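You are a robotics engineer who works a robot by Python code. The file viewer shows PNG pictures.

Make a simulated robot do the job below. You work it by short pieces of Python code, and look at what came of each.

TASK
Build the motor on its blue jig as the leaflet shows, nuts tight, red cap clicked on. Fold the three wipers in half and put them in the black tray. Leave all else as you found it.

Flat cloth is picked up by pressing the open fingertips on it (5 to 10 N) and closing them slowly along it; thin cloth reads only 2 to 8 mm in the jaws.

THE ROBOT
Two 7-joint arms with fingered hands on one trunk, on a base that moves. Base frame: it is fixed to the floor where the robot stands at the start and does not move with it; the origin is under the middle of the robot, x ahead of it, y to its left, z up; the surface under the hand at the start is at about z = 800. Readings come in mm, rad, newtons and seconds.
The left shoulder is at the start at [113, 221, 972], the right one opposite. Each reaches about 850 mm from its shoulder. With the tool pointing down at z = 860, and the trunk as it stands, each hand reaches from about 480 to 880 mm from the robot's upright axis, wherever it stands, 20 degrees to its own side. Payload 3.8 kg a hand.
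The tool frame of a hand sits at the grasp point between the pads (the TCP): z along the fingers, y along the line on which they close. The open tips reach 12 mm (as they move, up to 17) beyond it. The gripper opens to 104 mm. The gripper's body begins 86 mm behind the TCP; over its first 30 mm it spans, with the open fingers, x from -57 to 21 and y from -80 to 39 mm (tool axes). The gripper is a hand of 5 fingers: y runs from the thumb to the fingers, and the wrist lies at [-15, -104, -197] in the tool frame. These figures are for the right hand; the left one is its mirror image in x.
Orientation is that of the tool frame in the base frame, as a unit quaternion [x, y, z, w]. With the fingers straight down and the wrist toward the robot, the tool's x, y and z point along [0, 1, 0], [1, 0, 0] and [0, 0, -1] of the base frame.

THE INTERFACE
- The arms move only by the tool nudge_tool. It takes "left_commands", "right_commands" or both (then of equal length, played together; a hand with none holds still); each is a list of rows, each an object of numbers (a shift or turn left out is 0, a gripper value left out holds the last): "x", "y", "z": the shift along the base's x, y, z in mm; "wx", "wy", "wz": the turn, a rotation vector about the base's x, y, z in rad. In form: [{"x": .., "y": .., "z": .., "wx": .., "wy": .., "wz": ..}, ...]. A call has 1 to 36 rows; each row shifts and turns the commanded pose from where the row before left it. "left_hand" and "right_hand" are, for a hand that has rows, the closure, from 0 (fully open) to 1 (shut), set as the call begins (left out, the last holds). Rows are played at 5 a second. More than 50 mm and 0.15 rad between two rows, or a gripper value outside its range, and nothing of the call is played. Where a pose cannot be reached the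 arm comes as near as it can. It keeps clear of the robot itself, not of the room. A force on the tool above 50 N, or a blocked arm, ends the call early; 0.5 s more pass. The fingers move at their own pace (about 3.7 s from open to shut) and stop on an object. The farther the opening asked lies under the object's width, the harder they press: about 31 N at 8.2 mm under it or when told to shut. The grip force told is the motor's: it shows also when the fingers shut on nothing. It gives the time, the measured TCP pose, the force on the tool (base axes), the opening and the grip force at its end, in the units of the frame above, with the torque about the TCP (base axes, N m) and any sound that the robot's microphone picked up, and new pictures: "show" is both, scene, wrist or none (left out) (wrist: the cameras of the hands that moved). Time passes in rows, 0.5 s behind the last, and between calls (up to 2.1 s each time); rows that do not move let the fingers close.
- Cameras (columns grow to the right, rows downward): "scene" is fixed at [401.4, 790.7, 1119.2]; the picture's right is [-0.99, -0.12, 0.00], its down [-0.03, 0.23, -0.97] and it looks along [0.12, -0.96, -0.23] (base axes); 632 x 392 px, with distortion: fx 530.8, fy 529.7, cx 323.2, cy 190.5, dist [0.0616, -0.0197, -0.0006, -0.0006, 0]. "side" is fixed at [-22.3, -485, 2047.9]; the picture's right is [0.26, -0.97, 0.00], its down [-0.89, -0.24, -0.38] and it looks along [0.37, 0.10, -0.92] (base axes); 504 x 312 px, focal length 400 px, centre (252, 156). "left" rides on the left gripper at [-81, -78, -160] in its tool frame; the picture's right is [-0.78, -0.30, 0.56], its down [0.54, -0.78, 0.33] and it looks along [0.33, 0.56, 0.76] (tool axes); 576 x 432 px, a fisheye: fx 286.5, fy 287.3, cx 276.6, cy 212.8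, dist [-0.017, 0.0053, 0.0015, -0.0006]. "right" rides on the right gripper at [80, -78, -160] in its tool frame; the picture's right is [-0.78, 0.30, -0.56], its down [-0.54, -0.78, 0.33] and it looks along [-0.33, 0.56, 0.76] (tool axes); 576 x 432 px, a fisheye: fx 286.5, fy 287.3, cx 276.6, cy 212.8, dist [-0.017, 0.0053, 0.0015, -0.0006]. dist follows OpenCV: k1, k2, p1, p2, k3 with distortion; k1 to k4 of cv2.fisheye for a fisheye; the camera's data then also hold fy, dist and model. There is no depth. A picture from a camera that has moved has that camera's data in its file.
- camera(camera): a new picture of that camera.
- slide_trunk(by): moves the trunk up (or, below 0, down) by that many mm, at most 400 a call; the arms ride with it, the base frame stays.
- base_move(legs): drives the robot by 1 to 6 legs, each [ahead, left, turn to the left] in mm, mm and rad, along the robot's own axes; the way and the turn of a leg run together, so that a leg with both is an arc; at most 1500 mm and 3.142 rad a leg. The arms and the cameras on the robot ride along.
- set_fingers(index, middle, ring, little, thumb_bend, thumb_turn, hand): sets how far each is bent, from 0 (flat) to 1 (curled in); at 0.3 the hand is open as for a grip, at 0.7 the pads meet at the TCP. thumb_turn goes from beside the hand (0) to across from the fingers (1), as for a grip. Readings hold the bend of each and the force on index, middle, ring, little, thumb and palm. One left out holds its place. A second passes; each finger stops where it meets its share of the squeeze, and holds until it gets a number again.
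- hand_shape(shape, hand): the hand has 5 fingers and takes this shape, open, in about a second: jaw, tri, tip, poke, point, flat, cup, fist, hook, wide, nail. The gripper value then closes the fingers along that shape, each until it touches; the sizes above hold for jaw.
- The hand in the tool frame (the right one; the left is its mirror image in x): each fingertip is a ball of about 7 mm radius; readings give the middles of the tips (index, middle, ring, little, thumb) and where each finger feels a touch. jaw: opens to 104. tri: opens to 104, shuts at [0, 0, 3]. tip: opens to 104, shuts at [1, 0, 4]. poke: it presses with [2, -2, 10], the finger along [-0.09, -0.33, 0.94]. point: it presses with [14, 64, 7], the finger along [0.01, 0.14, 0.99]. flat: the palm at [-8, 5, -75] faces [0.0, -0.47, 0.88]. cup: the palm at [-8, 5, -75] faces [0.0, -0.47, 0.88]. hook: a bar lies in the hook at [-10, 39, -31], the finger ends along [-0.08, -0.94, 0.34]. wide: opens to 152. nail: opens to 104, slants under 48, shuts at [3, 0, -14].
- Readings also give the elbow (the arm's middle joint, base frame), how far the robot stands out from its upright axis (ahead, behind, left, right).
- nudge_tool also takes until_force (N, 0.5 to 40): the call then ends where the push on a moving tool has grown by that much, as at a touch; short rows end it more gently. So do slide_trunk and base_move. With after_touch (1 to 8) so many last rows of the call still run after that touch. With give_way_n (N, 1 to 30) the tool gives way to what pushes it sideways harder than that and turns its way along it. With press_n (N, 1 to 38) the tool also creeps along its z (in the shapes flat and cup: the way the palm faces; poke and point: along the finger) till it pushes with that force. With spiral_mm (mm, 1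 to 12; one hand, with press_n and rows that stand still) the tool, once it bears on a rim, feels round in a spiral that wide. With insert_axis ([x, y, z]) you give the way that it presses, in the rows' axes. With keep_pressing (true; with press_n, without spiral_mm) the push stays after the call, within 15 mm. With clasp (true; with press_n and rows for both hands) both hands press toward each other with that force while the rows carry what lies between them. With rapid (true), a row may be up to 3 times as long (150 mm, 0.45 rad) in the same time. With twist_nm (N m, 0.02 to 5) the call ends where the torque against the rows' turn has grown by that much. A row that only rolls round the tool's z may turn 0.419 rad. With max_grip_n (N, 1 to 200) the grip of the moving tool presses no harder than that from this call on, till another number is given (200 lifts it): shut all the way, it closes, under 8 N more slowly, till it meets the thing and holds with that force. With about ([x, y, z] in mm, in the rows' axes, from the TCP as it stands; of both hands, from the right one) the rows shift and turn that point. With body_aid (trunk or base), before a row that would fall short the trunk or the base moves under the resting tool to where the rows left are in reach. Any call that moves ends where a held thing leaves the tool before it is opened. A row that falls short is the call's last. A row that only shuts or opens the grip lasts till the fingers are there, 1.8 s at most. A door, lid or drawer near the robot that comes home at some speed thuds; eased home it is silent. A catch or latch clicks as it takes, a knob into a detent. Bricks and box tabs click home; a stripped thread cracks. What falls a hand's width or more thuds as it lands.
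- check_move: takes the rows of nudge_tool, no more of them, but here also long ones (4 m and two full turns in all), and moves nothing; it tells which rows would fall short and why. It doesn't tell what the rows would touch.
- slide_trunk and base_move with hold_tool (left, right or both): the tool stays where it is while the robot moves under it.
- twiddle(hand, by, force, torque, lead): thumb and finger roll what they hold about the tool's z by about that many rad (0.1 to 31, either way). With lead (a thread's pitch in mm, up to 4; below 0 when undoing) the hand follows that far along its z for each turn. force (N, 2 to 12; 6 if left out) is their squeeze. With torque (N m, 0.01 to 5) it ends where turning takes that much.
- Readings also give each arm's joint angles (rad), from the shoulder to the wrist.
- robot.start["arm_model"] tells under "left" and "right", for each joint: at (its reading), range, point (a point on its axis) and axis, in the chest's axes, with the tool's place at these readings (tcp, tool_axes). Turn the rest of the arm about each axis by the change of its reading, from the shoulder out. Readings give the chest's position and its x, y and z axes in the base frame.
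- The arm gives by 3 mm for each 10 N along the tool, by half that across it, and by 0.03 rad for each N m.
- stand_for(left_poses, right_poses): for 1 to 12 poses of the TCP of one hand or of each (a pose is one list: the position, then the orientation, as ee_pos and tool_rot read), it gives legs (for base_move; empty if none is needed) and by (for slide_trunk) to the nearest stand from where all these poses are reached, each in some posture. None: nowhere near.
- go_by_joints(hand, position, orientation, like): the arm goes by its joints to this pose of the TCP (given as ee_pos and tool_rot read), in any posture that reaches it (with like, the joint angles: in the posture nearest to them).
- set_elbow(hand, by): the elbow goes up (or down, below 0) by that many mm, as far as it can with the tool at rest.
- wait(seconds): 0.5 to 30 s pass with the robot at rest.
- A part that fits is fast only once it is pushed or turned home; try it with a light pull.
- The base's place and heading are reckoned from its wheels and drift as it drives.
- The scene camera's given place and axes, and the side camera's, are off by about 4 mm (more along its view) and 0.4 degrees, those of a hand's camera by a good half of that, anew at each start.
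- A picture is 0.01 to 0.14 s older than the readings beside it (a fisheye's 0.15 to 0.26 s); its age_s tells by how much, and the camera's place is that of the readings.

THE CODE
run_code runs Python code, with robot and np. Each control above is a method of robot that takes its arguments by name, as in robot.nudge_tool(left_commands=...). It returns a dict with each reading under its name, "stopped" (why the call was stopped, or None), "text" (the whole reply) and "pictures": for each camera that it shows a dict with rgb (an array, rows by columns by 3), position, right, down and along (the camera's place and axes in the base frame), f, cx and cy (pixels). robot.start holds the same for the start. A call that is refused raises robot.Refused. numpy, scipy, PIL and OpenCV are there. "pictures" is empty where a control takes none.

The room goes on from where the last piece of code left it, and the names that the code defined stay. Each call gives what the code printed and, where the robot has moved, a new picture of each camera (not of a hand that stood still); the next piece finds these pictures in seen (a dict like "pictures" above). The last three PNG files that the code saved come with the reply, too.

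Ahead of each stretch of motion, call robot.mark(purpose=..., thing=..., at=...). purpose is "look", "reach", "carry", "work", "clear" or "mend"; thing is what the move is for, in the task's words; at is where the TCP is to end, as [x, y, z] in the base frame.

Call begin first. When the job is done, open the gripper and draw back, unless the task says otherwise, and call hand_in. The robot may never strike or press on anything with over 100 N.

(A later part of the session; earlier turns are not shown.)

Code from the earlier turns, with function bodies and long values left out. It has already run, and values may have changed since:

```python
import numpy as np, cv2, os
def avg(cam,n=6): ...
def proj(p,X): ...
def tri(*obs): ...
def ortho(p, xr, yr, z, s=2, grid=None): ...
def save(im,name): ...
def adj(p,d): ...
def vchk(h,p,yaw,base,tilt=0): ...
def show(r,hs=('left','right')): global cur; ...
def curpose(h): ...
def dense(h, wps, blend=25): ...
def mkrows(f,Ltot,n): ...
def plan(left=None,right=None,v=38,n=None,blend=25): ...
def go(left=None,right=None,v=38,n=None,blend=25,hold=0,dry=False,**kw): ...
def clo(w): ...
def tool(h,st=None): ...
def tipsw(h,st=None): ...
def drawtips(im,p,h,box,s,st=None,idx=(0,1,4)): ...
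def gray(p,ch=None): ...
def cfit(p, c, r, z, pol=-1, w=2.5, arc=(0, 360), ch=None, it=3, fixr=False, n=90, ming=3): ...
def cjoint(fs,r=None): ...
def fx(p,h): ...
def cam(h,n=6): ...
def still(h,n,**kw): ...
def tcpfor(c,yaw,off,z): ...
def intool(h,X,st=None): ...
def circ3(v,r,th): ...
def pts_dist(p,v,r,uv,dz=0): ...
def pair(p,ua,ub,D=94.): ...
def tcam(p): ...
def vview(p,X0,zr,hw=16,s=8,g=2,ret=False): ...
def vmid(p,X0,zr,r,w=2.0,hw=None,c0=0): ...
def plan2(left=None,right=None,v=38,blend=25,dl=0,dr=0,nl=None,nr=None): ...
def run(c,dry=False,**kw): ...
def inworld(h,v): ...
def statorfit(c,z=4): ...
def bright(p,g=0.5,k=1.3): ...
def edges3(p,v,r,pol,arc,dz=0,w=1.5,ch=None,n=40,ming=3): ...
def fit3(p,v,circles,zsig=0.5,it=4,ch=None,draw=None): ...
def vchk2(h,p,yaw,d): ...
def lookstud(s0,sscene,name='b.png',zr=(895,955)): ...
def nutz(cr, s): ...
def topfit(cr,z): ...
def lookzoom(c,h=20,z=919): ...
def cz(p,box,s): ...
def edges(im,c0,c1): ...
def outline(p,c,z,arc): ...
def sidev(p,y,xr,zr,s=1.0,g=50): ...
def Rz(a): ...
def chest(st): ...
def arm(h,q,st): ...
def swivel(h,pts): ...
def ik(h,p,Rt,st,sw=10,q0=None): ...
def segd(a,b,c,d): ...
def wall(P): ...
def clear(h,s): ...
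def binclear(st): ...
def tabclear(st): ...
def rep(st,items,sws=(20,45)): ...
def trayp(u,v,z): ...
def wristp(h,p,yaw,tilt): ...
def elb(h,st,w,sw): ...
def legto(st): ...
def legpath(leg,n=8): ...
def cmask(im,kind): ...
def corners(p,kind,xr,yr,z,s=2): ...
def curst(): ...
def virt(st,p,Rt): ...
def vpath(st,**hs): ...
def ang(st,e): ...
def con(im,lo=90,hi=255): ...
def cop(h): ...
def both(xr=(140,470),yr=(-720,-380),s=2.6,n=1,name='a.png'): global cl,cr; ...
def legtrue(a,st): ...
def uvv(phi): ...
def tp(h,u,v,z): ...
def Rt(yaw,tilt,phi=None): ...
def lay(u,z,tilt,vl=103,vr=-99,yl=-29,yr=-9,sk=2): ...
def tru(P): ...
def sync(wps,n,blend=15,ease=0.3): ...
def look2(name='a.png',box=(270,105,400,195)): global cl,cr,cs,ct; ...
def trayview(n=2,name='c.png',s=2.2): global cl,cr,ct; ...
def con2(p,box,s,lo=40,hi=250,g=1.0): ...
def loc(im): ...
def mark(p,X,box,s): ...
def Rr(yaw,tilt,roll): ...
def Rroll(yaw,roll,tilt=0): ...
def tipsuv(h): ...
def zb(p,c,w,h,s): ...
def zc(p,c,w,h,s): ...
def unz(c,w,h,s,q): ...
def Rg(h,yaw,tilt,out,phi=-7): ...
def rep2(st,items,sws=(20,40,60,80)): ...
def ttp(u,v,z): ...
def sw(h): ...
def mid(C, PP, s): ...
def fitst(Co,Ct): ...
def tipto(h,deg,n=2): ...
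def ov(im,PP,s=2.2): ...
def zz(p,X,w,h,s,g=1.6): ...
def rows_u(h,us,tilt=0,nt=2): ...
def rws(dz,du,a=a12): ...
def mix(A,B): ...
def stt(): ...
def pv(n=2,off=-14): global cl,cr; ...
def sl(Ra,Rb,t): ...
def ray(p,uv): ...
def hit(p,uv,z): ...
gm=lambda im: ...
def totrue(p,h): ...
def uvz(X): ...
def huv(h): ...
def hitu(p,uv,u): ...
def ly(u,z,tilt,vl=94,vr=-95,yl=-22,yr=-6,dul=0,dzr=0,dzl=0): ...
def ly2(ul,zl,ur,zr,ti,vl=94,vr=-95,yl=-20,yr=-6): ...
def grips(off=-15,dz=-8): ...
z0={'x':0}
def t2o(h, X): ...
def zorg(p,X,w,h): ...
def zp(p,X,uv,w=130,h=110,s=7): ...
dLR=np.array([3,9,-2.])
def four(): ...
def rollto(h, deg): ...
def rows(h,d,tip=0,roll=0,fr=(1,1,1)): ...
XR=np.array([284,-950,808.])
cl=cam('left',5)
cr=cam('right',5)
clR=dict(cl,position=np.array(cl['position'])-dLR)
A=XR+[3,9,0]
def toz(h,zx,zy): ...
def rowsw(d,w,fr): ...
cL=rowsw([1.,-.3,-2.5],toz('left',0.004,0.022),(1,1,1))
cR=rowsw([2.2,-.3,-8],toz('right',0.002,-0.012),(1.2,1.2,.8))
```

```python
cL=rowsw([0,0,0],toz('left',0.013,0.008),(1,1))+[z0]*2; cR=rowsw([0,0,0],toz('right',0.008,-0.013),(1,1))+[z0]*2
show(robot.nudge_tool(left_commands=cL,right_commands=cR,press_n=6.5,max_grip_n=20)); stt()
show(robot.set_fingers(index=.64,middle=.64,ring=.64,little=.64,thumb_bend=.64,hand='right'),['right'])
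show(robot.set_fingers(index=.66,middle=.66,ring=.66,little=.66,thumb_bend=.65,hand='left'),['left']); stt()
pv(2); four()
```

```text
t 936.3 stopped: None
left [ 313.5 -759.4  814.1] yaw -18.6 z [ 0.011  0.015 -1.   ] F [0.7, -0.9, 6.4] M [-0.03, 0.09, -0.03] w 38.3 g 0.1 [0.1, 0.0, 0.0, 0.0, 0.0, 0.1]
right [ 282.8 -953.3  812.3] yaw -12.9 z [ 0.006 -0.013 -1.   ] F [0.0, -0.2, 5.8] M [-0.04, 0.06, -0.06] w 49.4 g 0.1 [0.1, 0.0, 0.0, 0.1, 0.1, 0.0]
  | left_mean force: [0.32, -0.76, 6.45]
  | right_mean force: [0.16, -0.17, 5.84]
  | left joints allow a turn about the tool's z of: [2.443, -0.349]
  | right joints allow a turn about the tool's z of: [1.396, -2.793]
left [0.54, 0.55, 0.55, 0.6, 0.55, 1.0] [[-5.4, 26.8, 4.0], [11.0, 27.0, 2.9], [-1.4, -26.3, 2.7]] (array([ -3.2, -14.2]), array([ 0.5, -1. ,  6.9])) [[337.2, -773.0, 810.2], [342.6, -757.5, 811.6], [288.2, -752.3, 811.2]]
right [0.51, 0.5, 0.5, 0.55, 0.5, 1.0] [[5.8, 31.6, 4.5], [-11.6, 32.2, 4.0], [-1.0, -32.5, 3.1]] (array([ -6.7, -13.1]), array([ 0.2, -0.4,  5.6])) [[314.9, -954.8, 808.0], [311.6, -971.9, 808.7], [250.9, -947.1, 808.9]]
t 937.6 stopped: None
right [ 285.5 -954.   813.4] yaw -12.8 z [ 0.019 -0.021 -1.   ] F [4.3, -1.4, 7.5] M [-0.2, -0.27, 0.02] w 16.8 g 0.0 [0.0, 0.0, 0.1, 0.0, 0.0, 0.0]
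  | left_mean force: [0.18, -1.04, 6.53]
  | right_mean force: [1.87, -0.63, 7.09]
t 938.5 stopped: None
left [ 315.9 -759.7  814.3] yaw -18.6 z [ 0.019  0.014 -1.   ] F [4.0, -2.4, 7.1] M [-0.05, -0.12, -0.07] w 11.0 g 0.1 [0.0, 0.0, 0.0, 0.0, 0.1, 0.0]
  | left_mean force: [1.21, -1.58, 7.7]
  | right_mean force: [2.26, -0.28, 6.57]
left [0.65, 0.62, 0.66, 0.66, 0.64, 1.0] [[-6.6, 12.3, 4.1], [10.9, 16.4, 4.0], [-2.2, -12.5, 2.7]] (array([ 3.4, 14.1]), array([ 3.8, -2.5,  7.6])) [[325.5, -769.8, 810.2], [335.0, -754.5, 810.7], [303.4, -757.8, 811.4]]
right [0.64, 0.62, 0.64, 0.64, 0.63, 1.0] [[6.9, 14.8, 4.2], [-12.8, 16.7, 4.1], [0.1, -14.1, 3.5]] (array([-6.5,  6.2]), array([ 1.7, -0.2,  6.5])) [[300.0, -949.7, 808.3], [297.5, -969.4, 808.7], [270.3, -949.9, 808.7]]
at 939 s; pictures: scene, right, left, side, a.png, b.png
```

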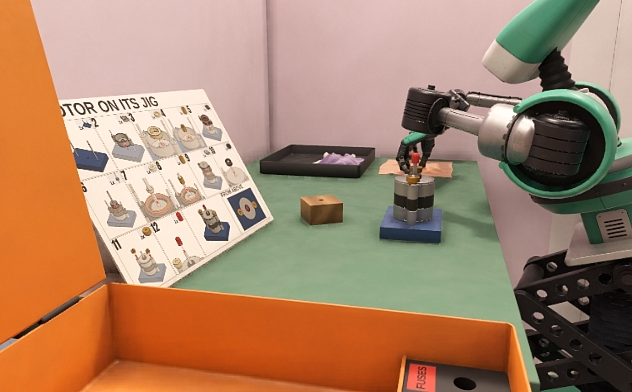

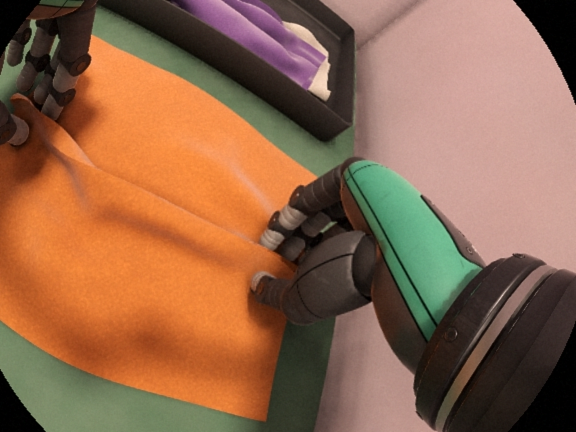

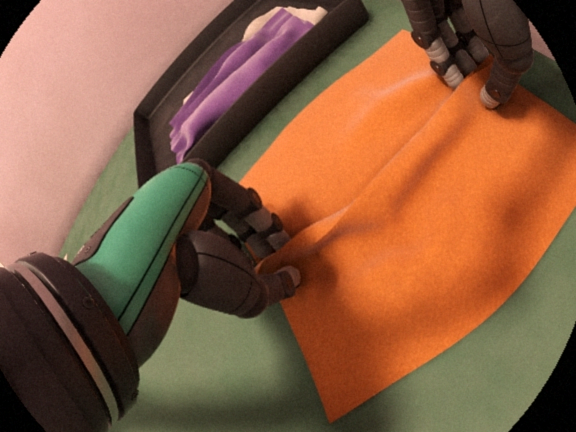

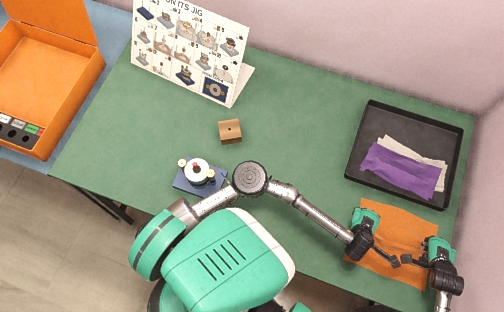

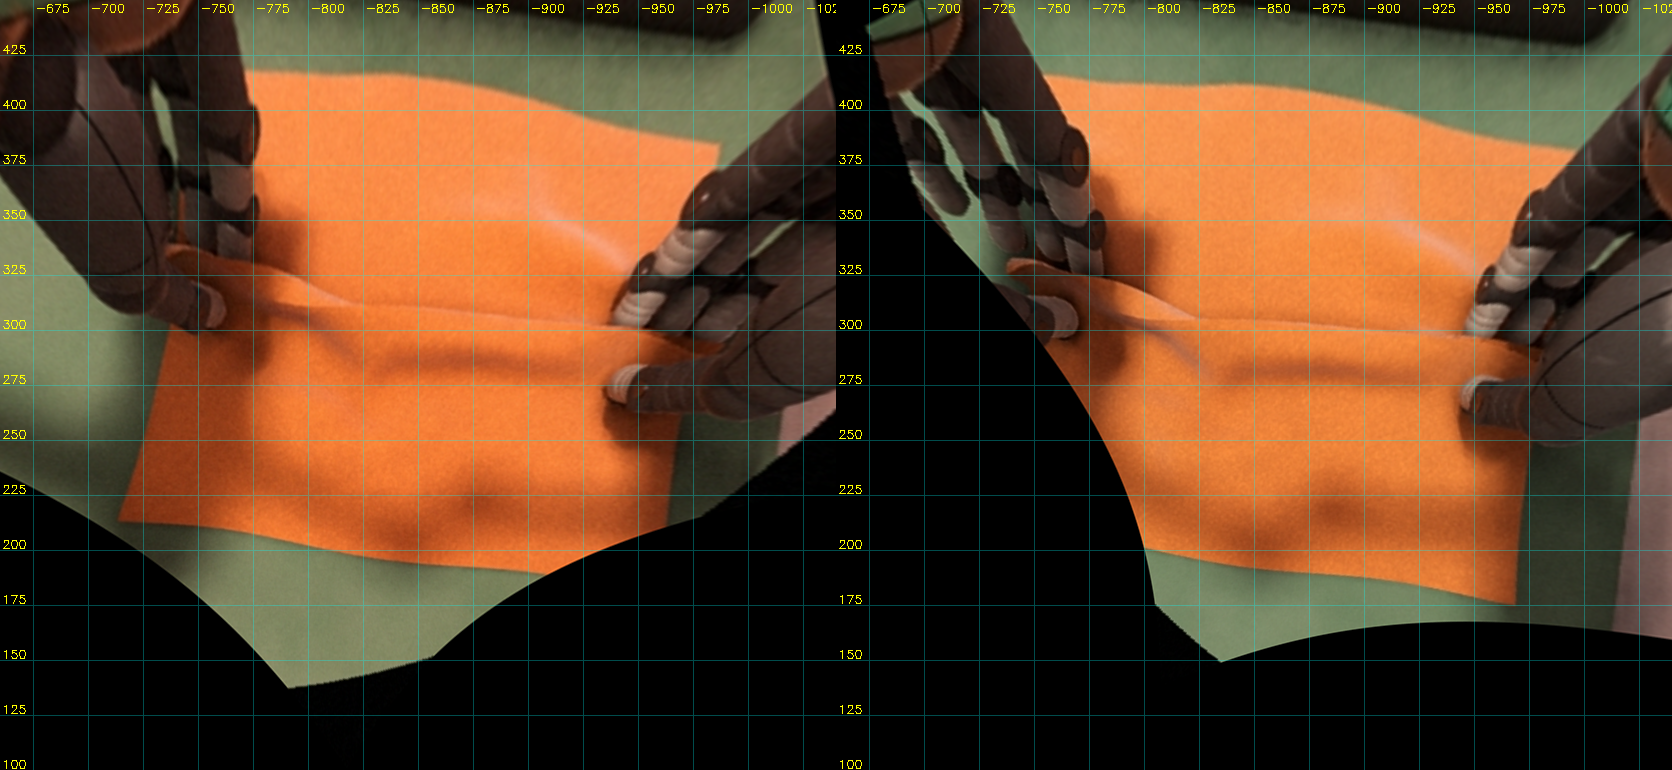

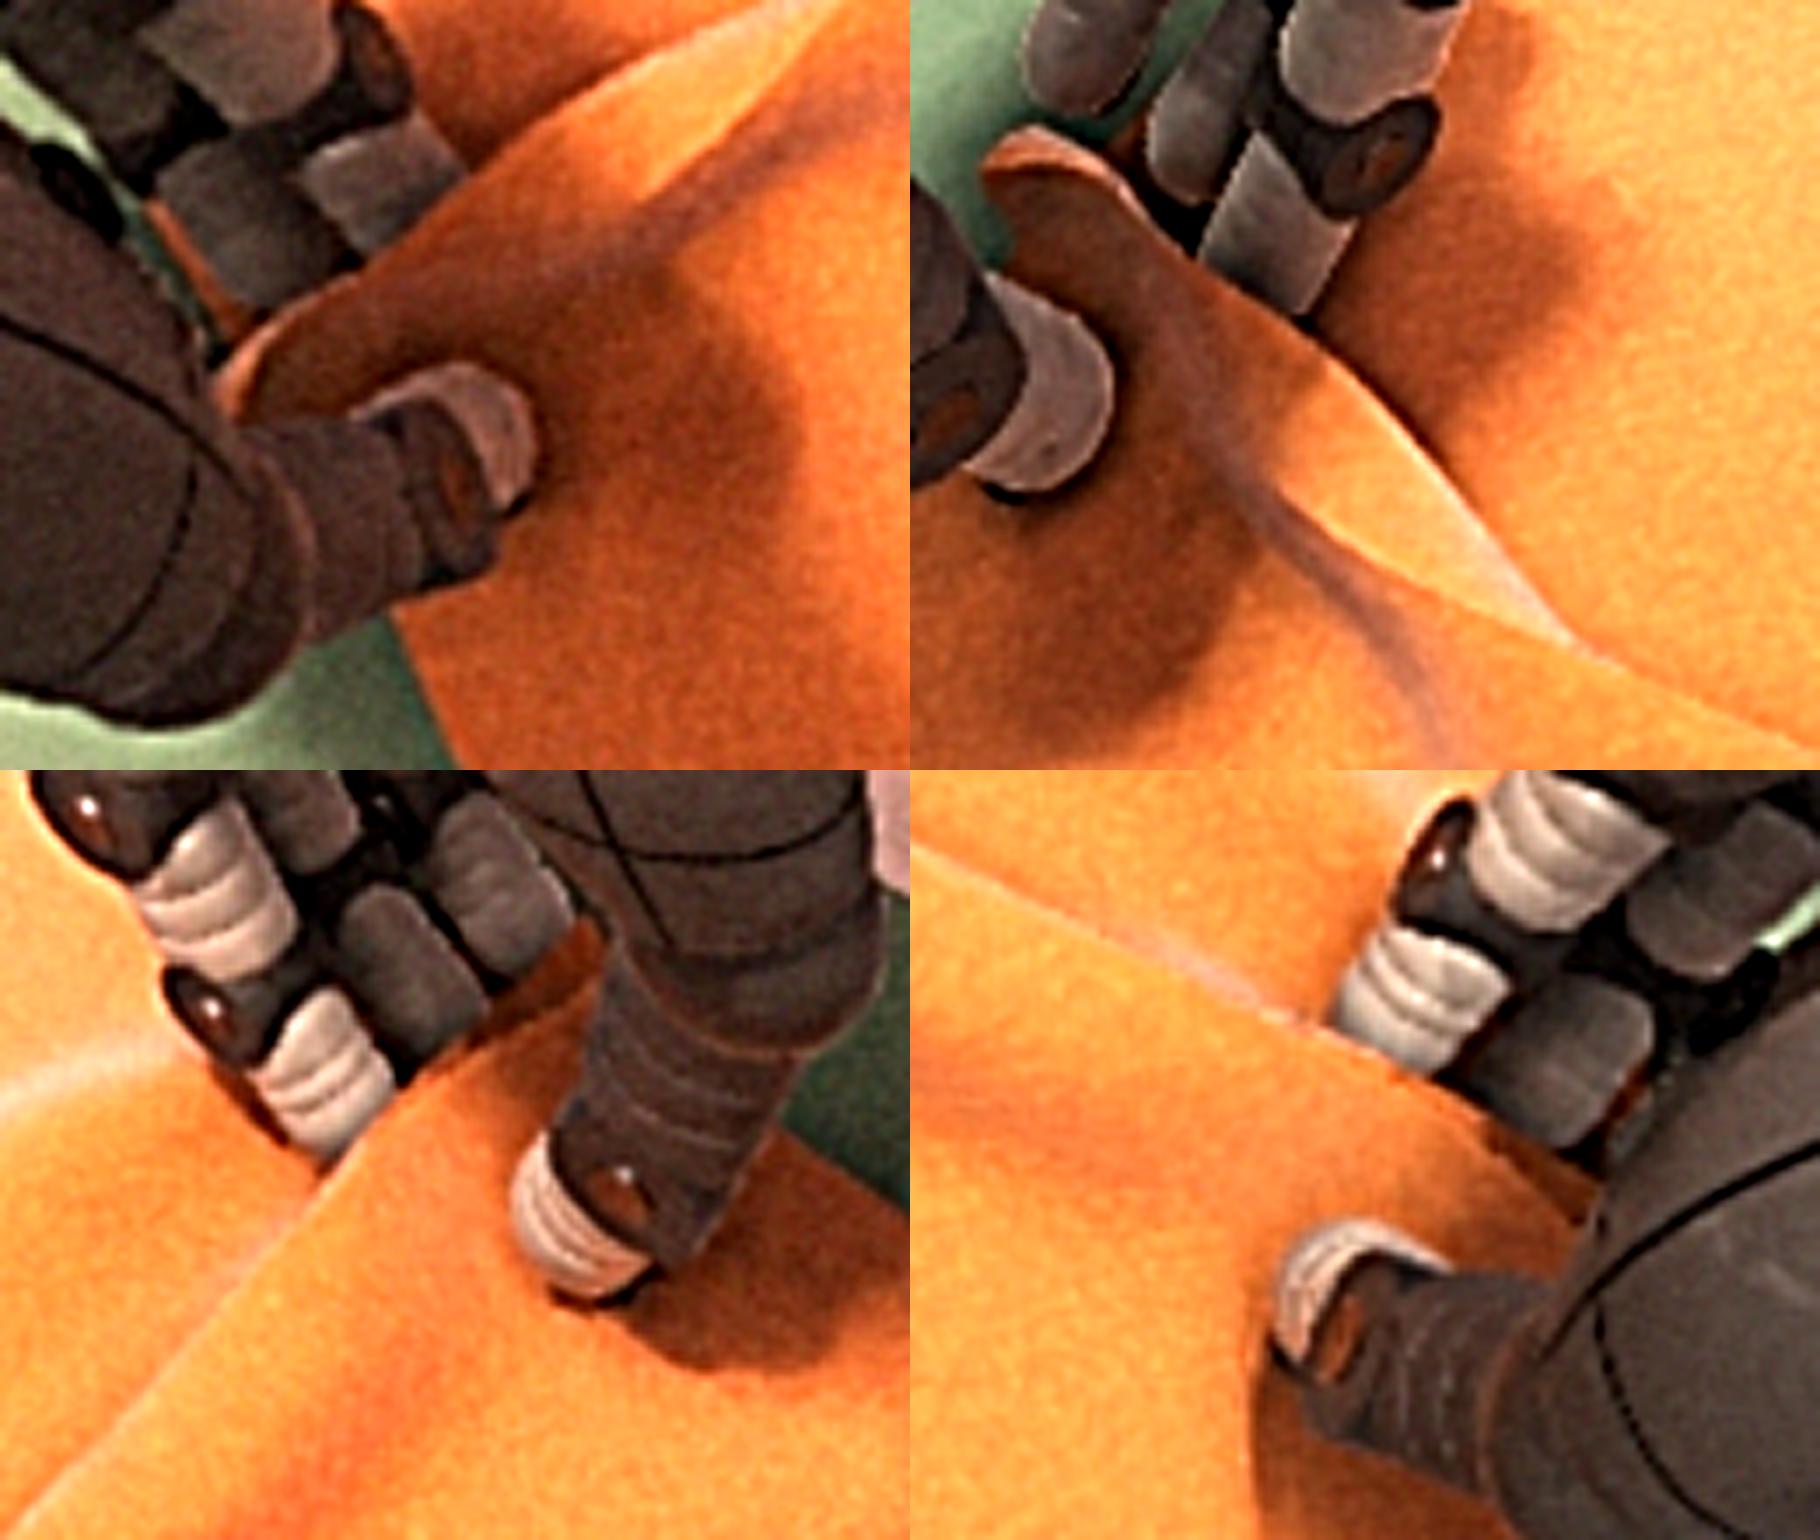

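```python
show(robot.nudge_tool(left_commands=[z0]*2,right_commands=[z0]*2,press_n=6.5,max_grip_n=10)); stt()
show(robot.set_fingers(index=.72,middle=.72,ring=.72,little=.72,thumb_bend=.745,hand='right'),['right'])
show(robot.set_fingers(index=.72,middle=.72,ring=.72,little=.72,thumb_bend=.745,hand='left'),['left']); stt()
XL=np.array([313,-760,812.]); XR=np.array([284,-952,812.]); pv(2); four()
```

```text
t 939.2 stopped: None
left [ 316.  -759.7  814.5] yaw -18.6 z [ 0.021  0.012 -1.   ] F [4.2, -2.5, 6.7] M [-0.05, -0.13, -0.1] w 11.4 g 0.1 [0.0, 0.0, 0.0, 0.1, 0.0, 0.1]
right [ 284.  -953.1  812.4] yaw -12.9 z [ 0.01  -0.015 -1.   ] F [1.6, -0.1, 6.5] M [-0.06, -0.09, -0.01] w 15.2 g 0.1 [0.1, 0.0, 0.0, 0.1, 0.0, 0.1]
  | left_mean force: [4.02, -2.6, 6.78]
  | right_mean force: [1.68, 0.03, 6.53]
  | left joints allow a turn about the tool's z of: [2.443, -0.349]
  | right joints allow a turn about the tool's z of: [1.396, -2.793]
left [0.66, 0.62, 0.66, 0.66, 0.64, 1.0] [[-6.6, 12.3, 4.1], [11.2, 16.8, 5.2], [-2.2, -12.5, 2.7]] (array([ 4. , 16.2]), array([ 4. , -2.6,  7.2])) [[325.6, -769.8, 810.5], [335.6, -754.4, 809.8], [303.5, -757.8, 811.6]]
right [0.64, 0.62, 0.64, 0.64, 0.63, 1.0] [[6.9, 14.8, 4.2], [-12.8, 16.7, 4.1], [0.1, -14.1, 3.5]] (array([-3.7, 12.2]), array([ 1.8, -0.2,  6.3])) [[300.0, -949.7, 808.3], [297.5, -969.4, 808.7], [270.3, -949.9, 808.7]]
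t 940.4 stopped: None
right [ 284.8 -954.   812.6] yaw -13.1 z [ 0.015 -0.016 -1.   ] F [2.9, -1.7, 6.4] M [-0.04, -0.18, -0.06] w 3.1 g 0.1 [0.0, 0.0, 0.0, 0.0, 0.0, 0.0]
  | left_mean force: [4.08, -2.36, 6.91]
  | right_mean force: [1.93, -0.77, 6.5]
t 941.9 stopped: None
left [ 312.8 -759.2  813.6] yaw -18.6 z [ 0.012  0.014 -1.   ] F [-0.5, -0.2, 4.2] M [-0.1, 0.02, -0.04] w 0.5 g 0.1 [0.0, 0.0, 0.1, 0.1, 0.0, 0.0]
  | left_mean force: [-0.44, -0.03, 5.71]
  | right_mean force: [2.61, -0.69, 5.76]
left [0.7, 0.71, 0.72, 0.72, 0.69, 1.0] [[-6.4, 7.8, 3.4], [10.6, 6.4, 2.3], [-2.6, -6.9, 1.7]] (array([-14.1,  -2. ]), array([-0.7, -0.3,  4.7])) [[318.2, -767.7, 810.1], [322.3, -751.2, 811.5], [305.5, -759.4, 811.8]]
right [0.66, 0.71, 0.72, 0.72, 0.71, 1.0] [[7.8, 12.5, 4.2], [-11.1, 4.8, 2.1], [2.9, -4.4, 2.0]] (array([ 4.2, 26. ]), array([ 2.4, -0.8,  5.7])) [[298.1, -948.7, 808.3], [286.3, -965.4, 810.5], [280.5, -949.7, 810.3]]
at 942 s; pictures: scene, right, left, side, a.png, b.png
```

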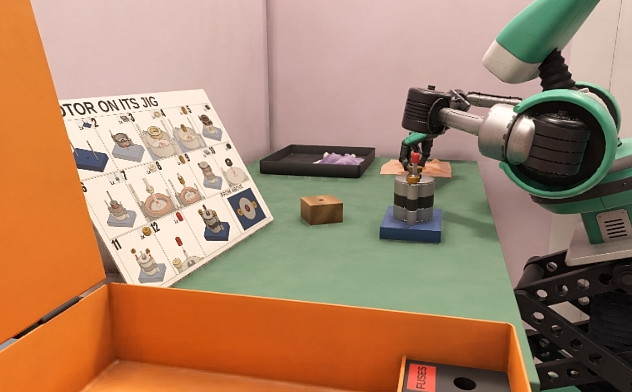

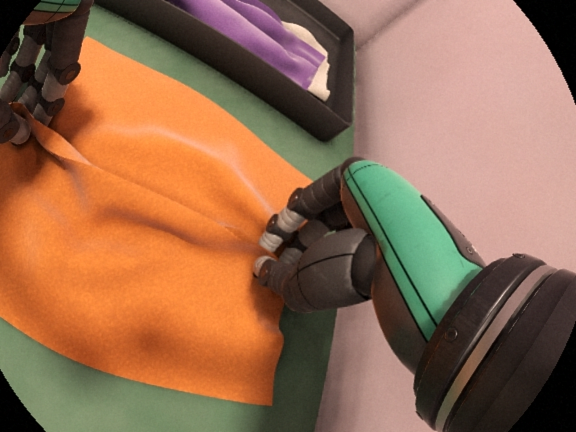

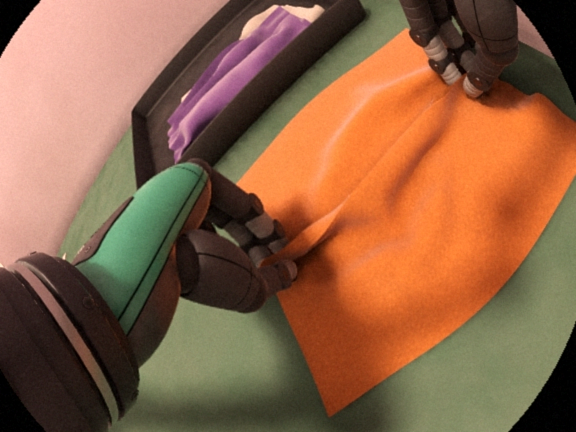

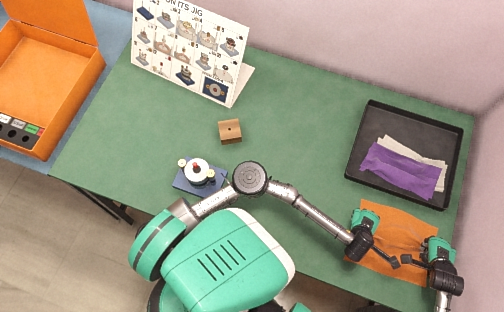

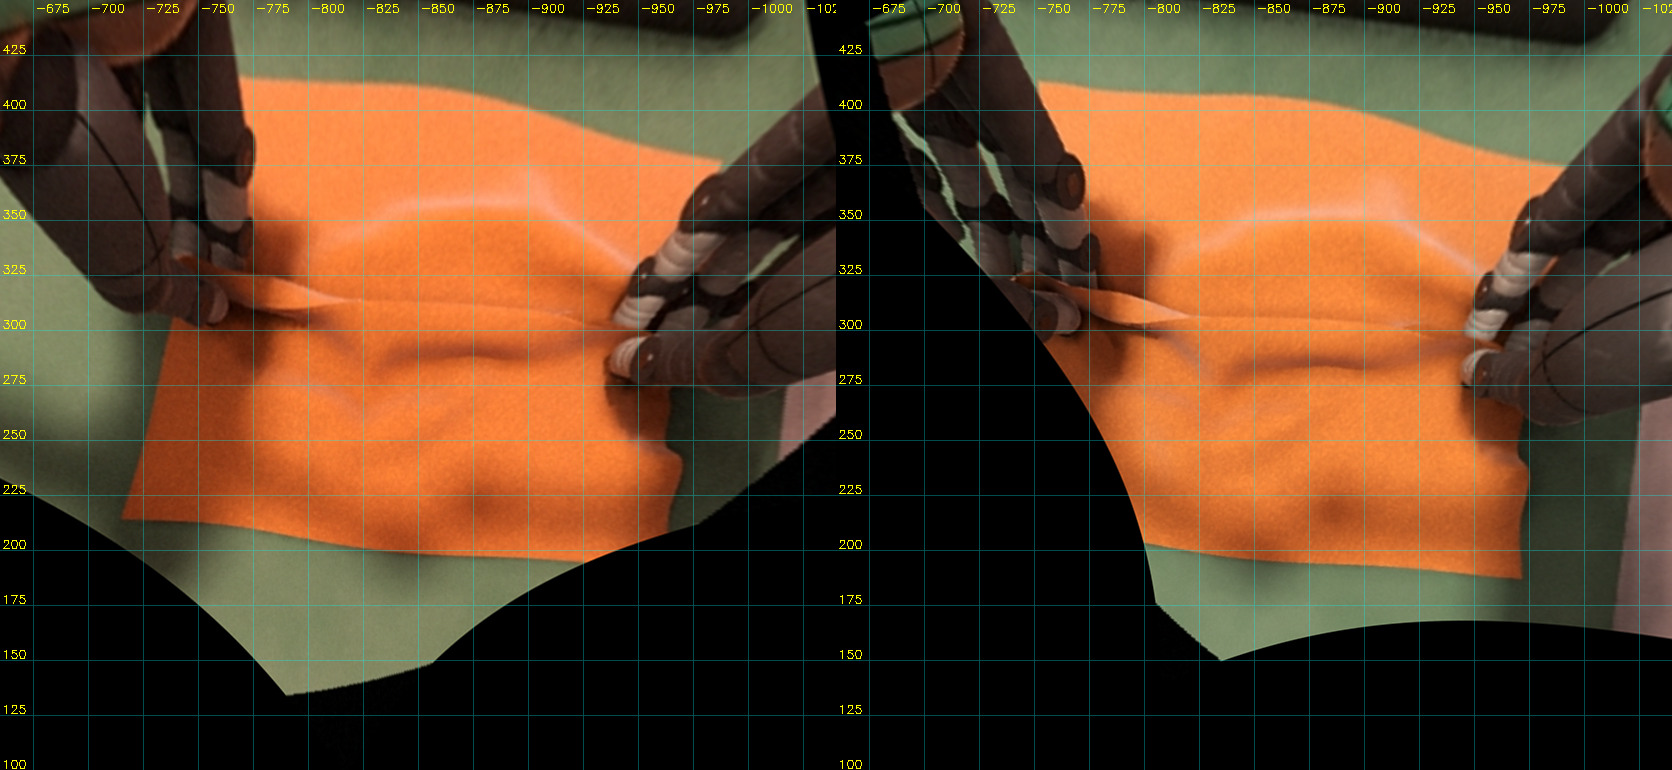

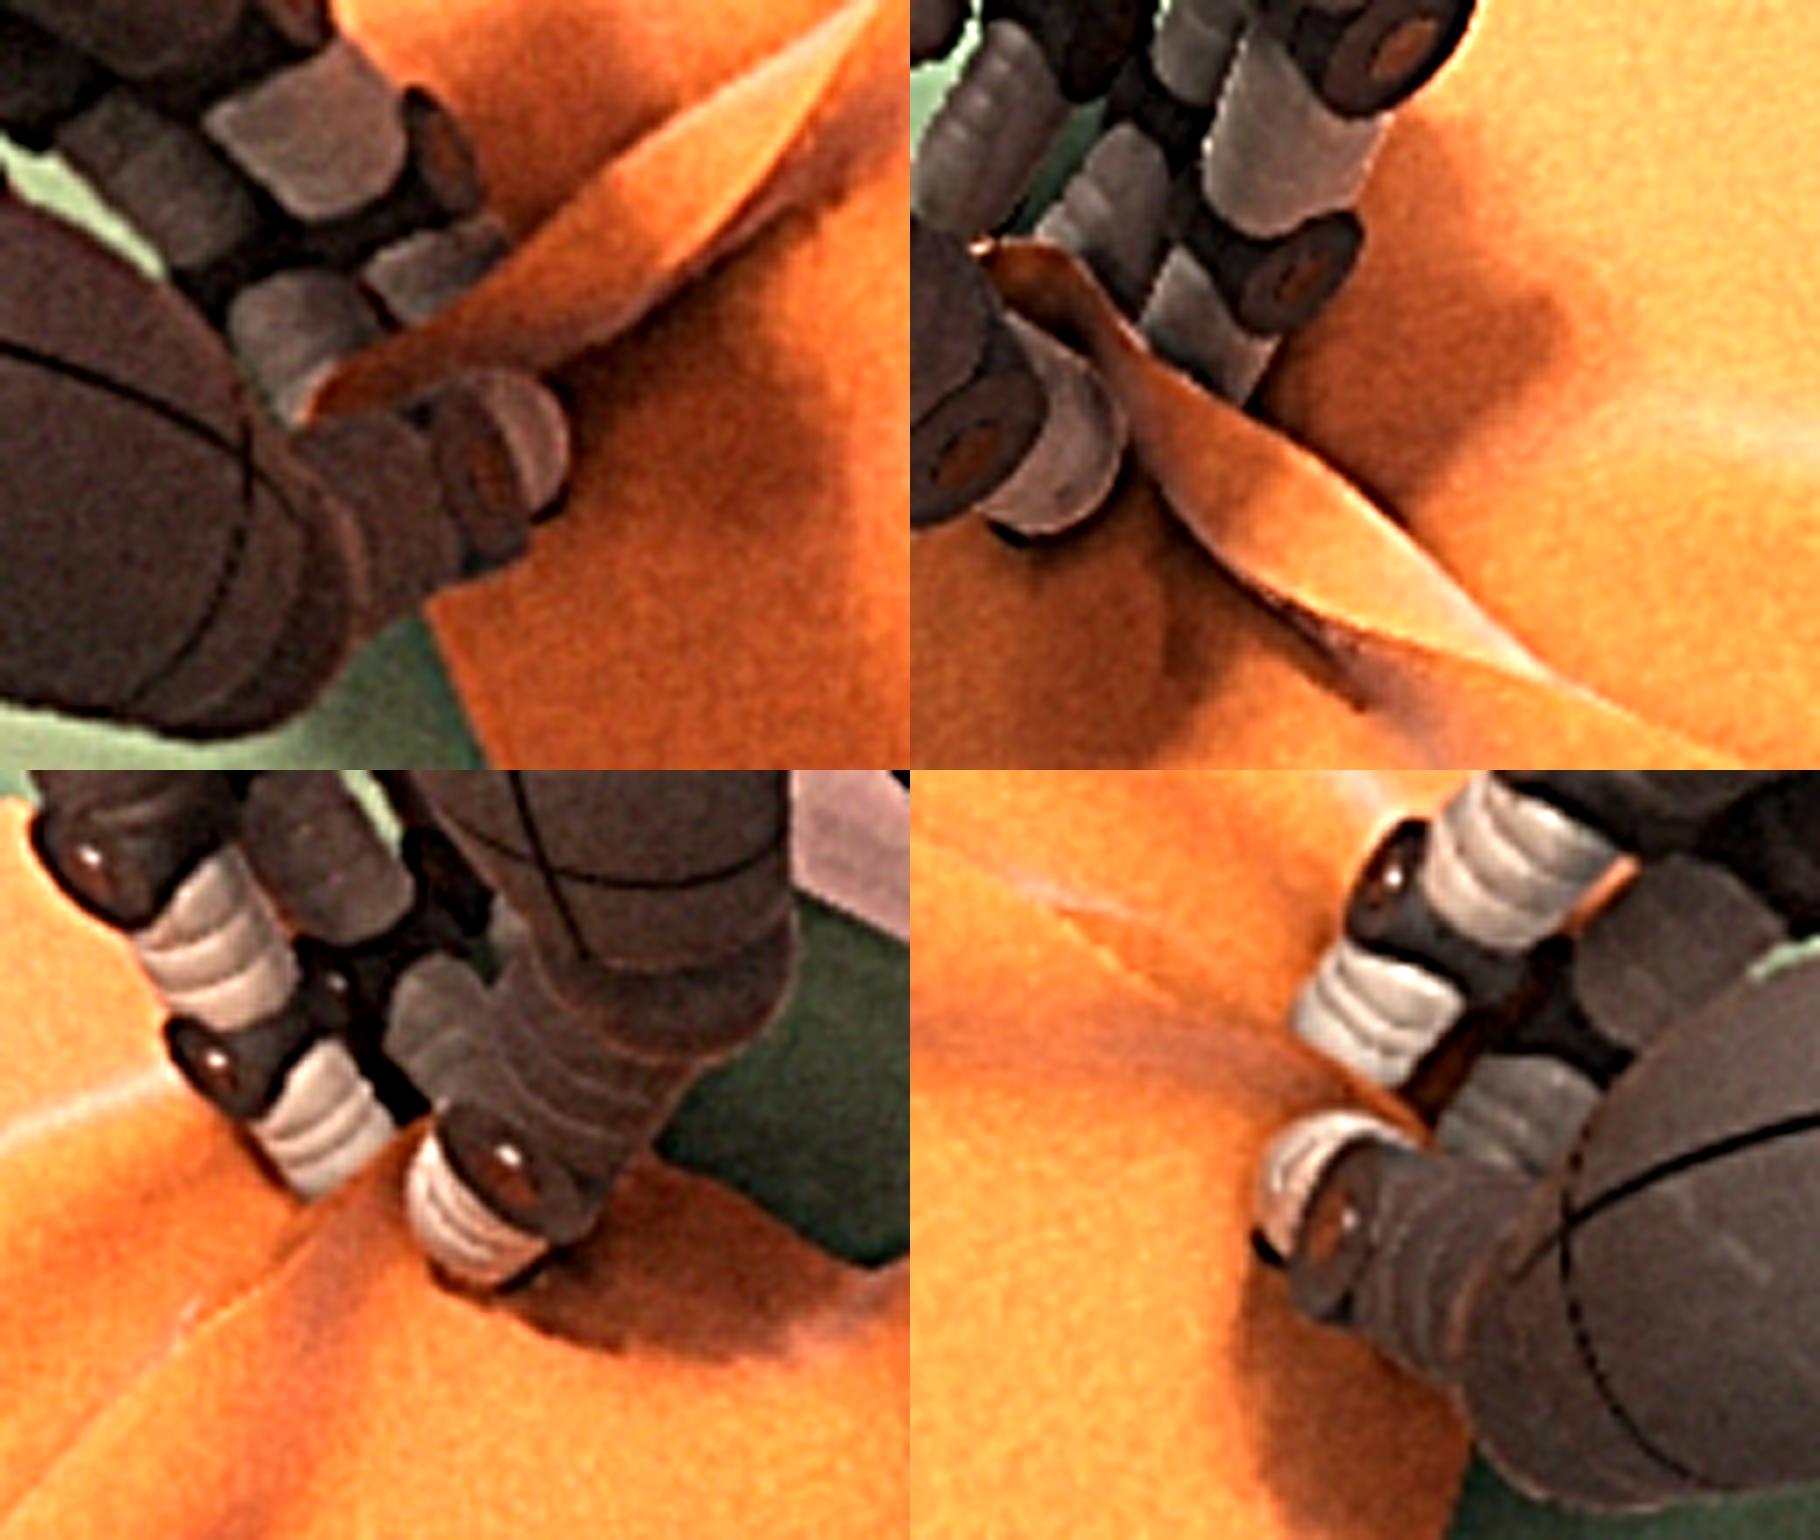

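```python
show(robot.nudge_tool(right_commands=rowsw([0,0,0],toz('right',0.03,-0.005),(1,1))+[z0]*4,press_n=3.5),['right']); stt()
pv(3); 
def close(h,X,w=80,hh=70,s=11,name='b.png'):
    A=np.array(X,float); a,b=(A,A-[3,9,0]) if h=='left' else (A+[3,9,0],A)
    save(np.hstack([zz(cl,a,w,hh,s,1.2),zz(cr,b,w,hh,s,1.2)]),name)
close('right',[285,-955,814])
```

```text
t 943.5 stopped: None
right [ 283.8 -953.8  812.2] yaw -12.9 z [ 0.029 -0.01  -1.   ] F [1.4, -0.5, 3.7] M [-0.04, -0.1, -0.04] w 2.0 g 0.0 [0.0, 0.1, 0.0, 0.1, 0.1, 0.1]
  | left_mean force: [-0.65, -0.13, 4.34]
  | right_mean force: [1.32, -0.49, 3.47]
  | right joints allow a turn about the tool's z of: [1.396, -2.793]
left [0.7, 0.71, 0.72, 0.72, 0.69, 1.0] [[-6.4, 7.8, 3.4], [10.6, 6.4, 2.3], [-2.6, -6.9, 1.7]] (array([-6.9, -3.4]), array([-1. ,  0. ,  5.5])) [[318.4, -767.8, 810.1], [322.5, -751.3, 811.5], [305.7, -759.5, 811.8]]
right [0.66, 0.71, 0.72, 0.72, 0.71, 1.0] [[7.8, 12.5, 4.2], [-11.1, 4.8, 2.1], [2.9, -4.4, 2.0]] (array([-0.5, 23.5]), array([ 1.6, -0.6,  3.5])) [[297.8, -949.0, 808.4], [286.1, -965.7, 810.3], [280.2, -950.0, 810.1]]
at 943 s; pictures: scene, side, a.png, b.png
```

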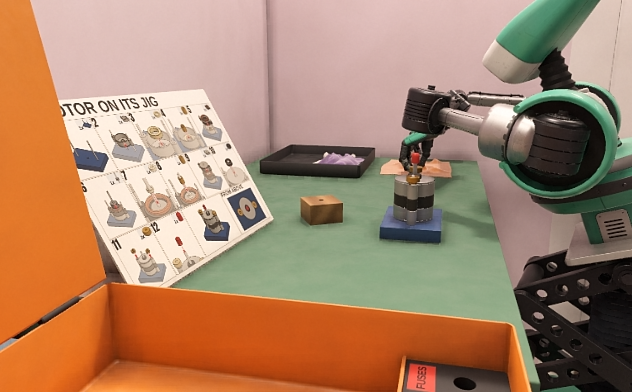

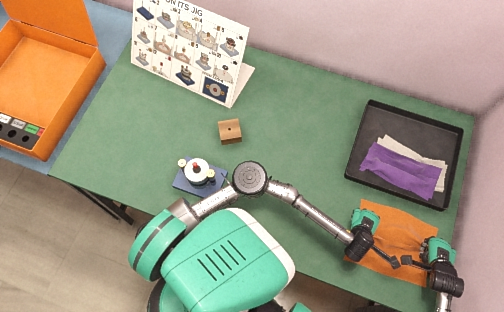

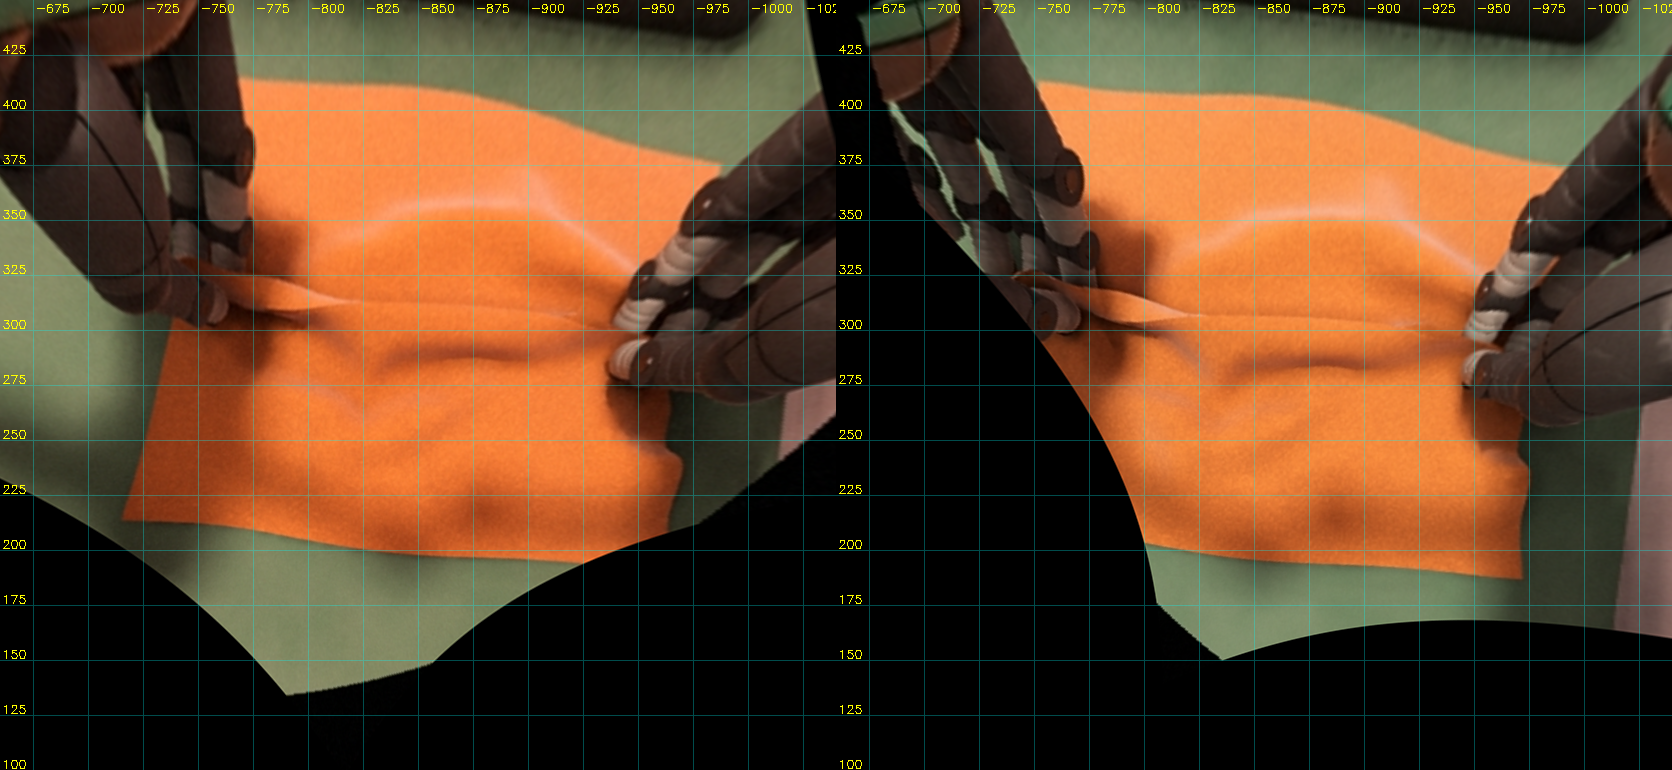

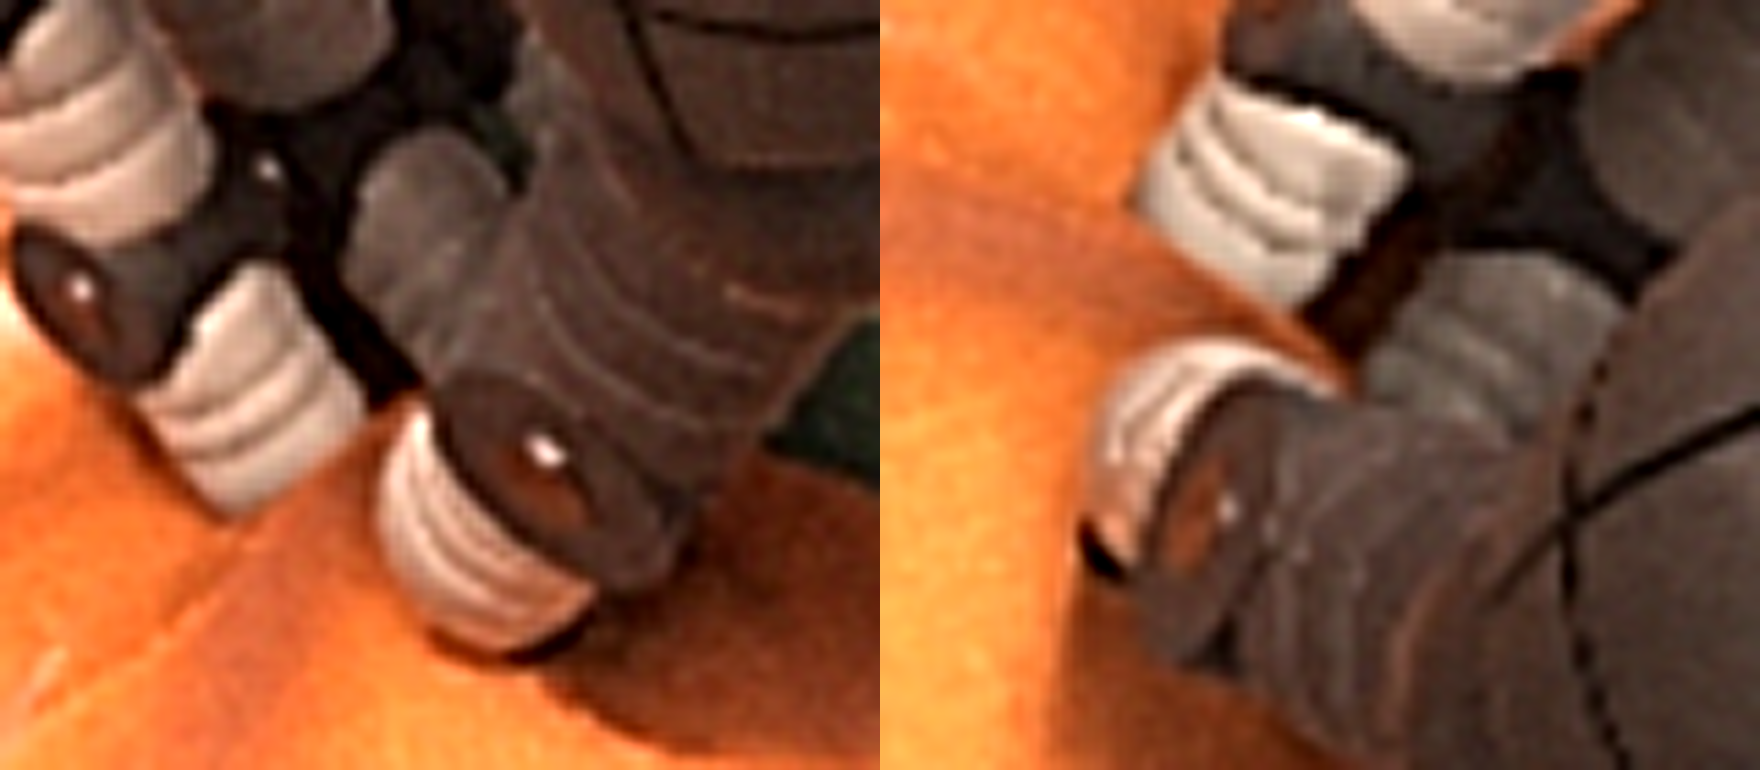

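```python
A=np.array([285,-955,814.]); clR=dict(cl,position=np.array(cl['position'])-dLR)
def atx(p,uv,x): d=ray(p,uv); o=np.array(p['position']); return (o+d*(x-o[0])/d[0]).round(1)
for uv in((260,210),(340,265),(420,315),(465,380)):
    print('R',uv,[atx(cr,zp(cr,A,uv,80,70,11),x).tolist() for x in(288,290,292)])
for uv in((235,520),(310,465),(385,410)):
    print('L',uv,[atx(clR,zp(cl,A+[3,9,0],uv,80,70,11),x).tolist() for x in(288,290,292)])
T=tipsw('right'); o=zorg(cr,A,80,70); print([( (proj(cr,t_[None])[0]-o+.5)*11).round() for t_ in T[[0,1,4]]])
o=zorg(cl,A+[3,9,0],80,70); print([( (proj(clR,t_[None])[0]-o+.5)*11).round() for t_ in T[[0,1,4]]])
```

```text
R (260, 210) [[288.0, -934.9, 824.0], [290.0, -937.2, 819.8], [292.0, -939.5, 815.6]]
R (340, 265) [[288.0, -942.5, 820.7], [290.0, -945.0, 816.3], [292.0, -947.5, 812.0]]
R (420, 315) [[288.0, -950.1, 817.7], [290.0, -952.8, 813.3], [292.0, -955.6, 808.9]]
R (465, 380) [[288.0, -958.4, 810.5], [290.0, -961.4, 805.9], [292.0, -964.3, 801.3]]
L (235, 520) [[288.0, -931.9, 824.5], [290.0, -934.6, 820.9], [292.0, -937.3, 817.2]]
L (310, 465) [[288.0, -941.2, 820.8], [290.0, -944.2, 817.0], [292.0, -947.1, 813.3]]
L (385, 410) [[288.0, -951.3, 816.7], [290.0, -954.5, 812.9], [292.0, -957.7, 809.1]]
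[array([341., 203.]), array([554., 441.]), array([336., 464.])]
[array([258., 468.]), array([508., 357.]), array([488., 539.])]
at 943 s; pictures: none, as the robot has not moved
```

```python
show(robot.set_fingers(index=.72,hand='right'),['right']); stt()
robot.mark(purpose='carry',thing='orange wiper',at=[284,-954,838])
zs=[1.,.7,.5,.5]
show(robot.nudge_tool(left_commands=[dict(z=z*1.1) for z in zs],right_commands=[dict(z=z) for z in zs])); stt()
pv(2); close('right',[285,-955,816])
```

```text
t 944.3 stopped: None
right [ 283.9 -953.8  812.2] yaw -12.9 z [ 0.029 -0.01  -1.   ] F [1.0, -0.3, 3.7] M [-0.04, -0.11, -0.04] w 2.0 g 0.0 [0.1, 0.1, 0.0, 0.0, 0.0, 0.0]
  | left_mean force: [-0.68, -0.18, 4.47]
  | right_mean force: [1.13, -0.36, 3.74]
left [0.7, 0.71, 0.72, 0.72, 0.69, 1.0] [[-6.4, 7.8, 3.4], [10.6, 6.4, 2.3], [-2.6, -6.9, 1.7]] (array([-7.1, -8.4]), array([-0.8, -0.3,  4.9])) [[318.5, -767.7, 810.1], [322.6, -751.2, 811.5], [305.8, -759.4, 811.8]]
right [0.66, 0.71, 0.72, 0.72, 0.71, 1.0] [[7.8, 12.5, 4.2], [-11.1, 4.8, 2.1], [2.9, -4.4, 2.0]] (array([ 0.2, 26.3]), array([ 1.2, -0.4,  3.5])) [[297.9, -949.0, 808.4], [286.2, -965.7, 810.3], [280.3, -950.0, 810.1]]
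t 945.4 stopped: None
left [ 313.7 -759.5  814.6] yaw -18.6 z [ 0.01   0.017 -1.   ] F [0.5, 0.0, -0.4] M [-0.04, 0.02, -0.02] w 0.6 g 0.0 [0.0, 0.0, 0.0, 0.0, 0.0, 0.1]
right [ 283.5 -954.   812.1] yaw -12.9 z [ 0.022 -0.008 -1.   ] F [0.6, 0.1, 1.2] M [-0.02, -0.05, -0.02] w 1.7 g 0.1 [0.0, 0.0, 0.0, 0.1, 0.0, 0.1]
  | left joints allow a turn about the tool's z of: [2.443, -0.349]
  | right joints allow a turn about the tool's z of: [1.396, -2.793]
left [0.7, 0.71, 0.72, 0.72, 0.69, 1.0] [[-6.4, 7.8, 3.4], [10.4, 5.9, 2.6], [-2.6, -6.9, 1.7]] (array([ -95.4, -284.4]), array([ 0.3, -0.1,  0.1])) [[319.1, -768.0, 811.1], [322.6, -751.5, 812.2], [306.3, -759.7, 812.8]]
right [0.67, 0.71, 0.72, 0.72, 0.71, 1.0] [[7.8, 12.5, 4.2], [-11.1, 4.8, 2.1], [2.9, -4.4, 2.0]] (array([ 6.7, 29.2]), array([ 0.8, -0. ,  1. ])) [[297.5, -949.2, 808.2], [285.7, -965.9, 810.1], [279.9, -950.2, 810.0]]
at 946 s; pictures: scene, side, a.png, b.png
```

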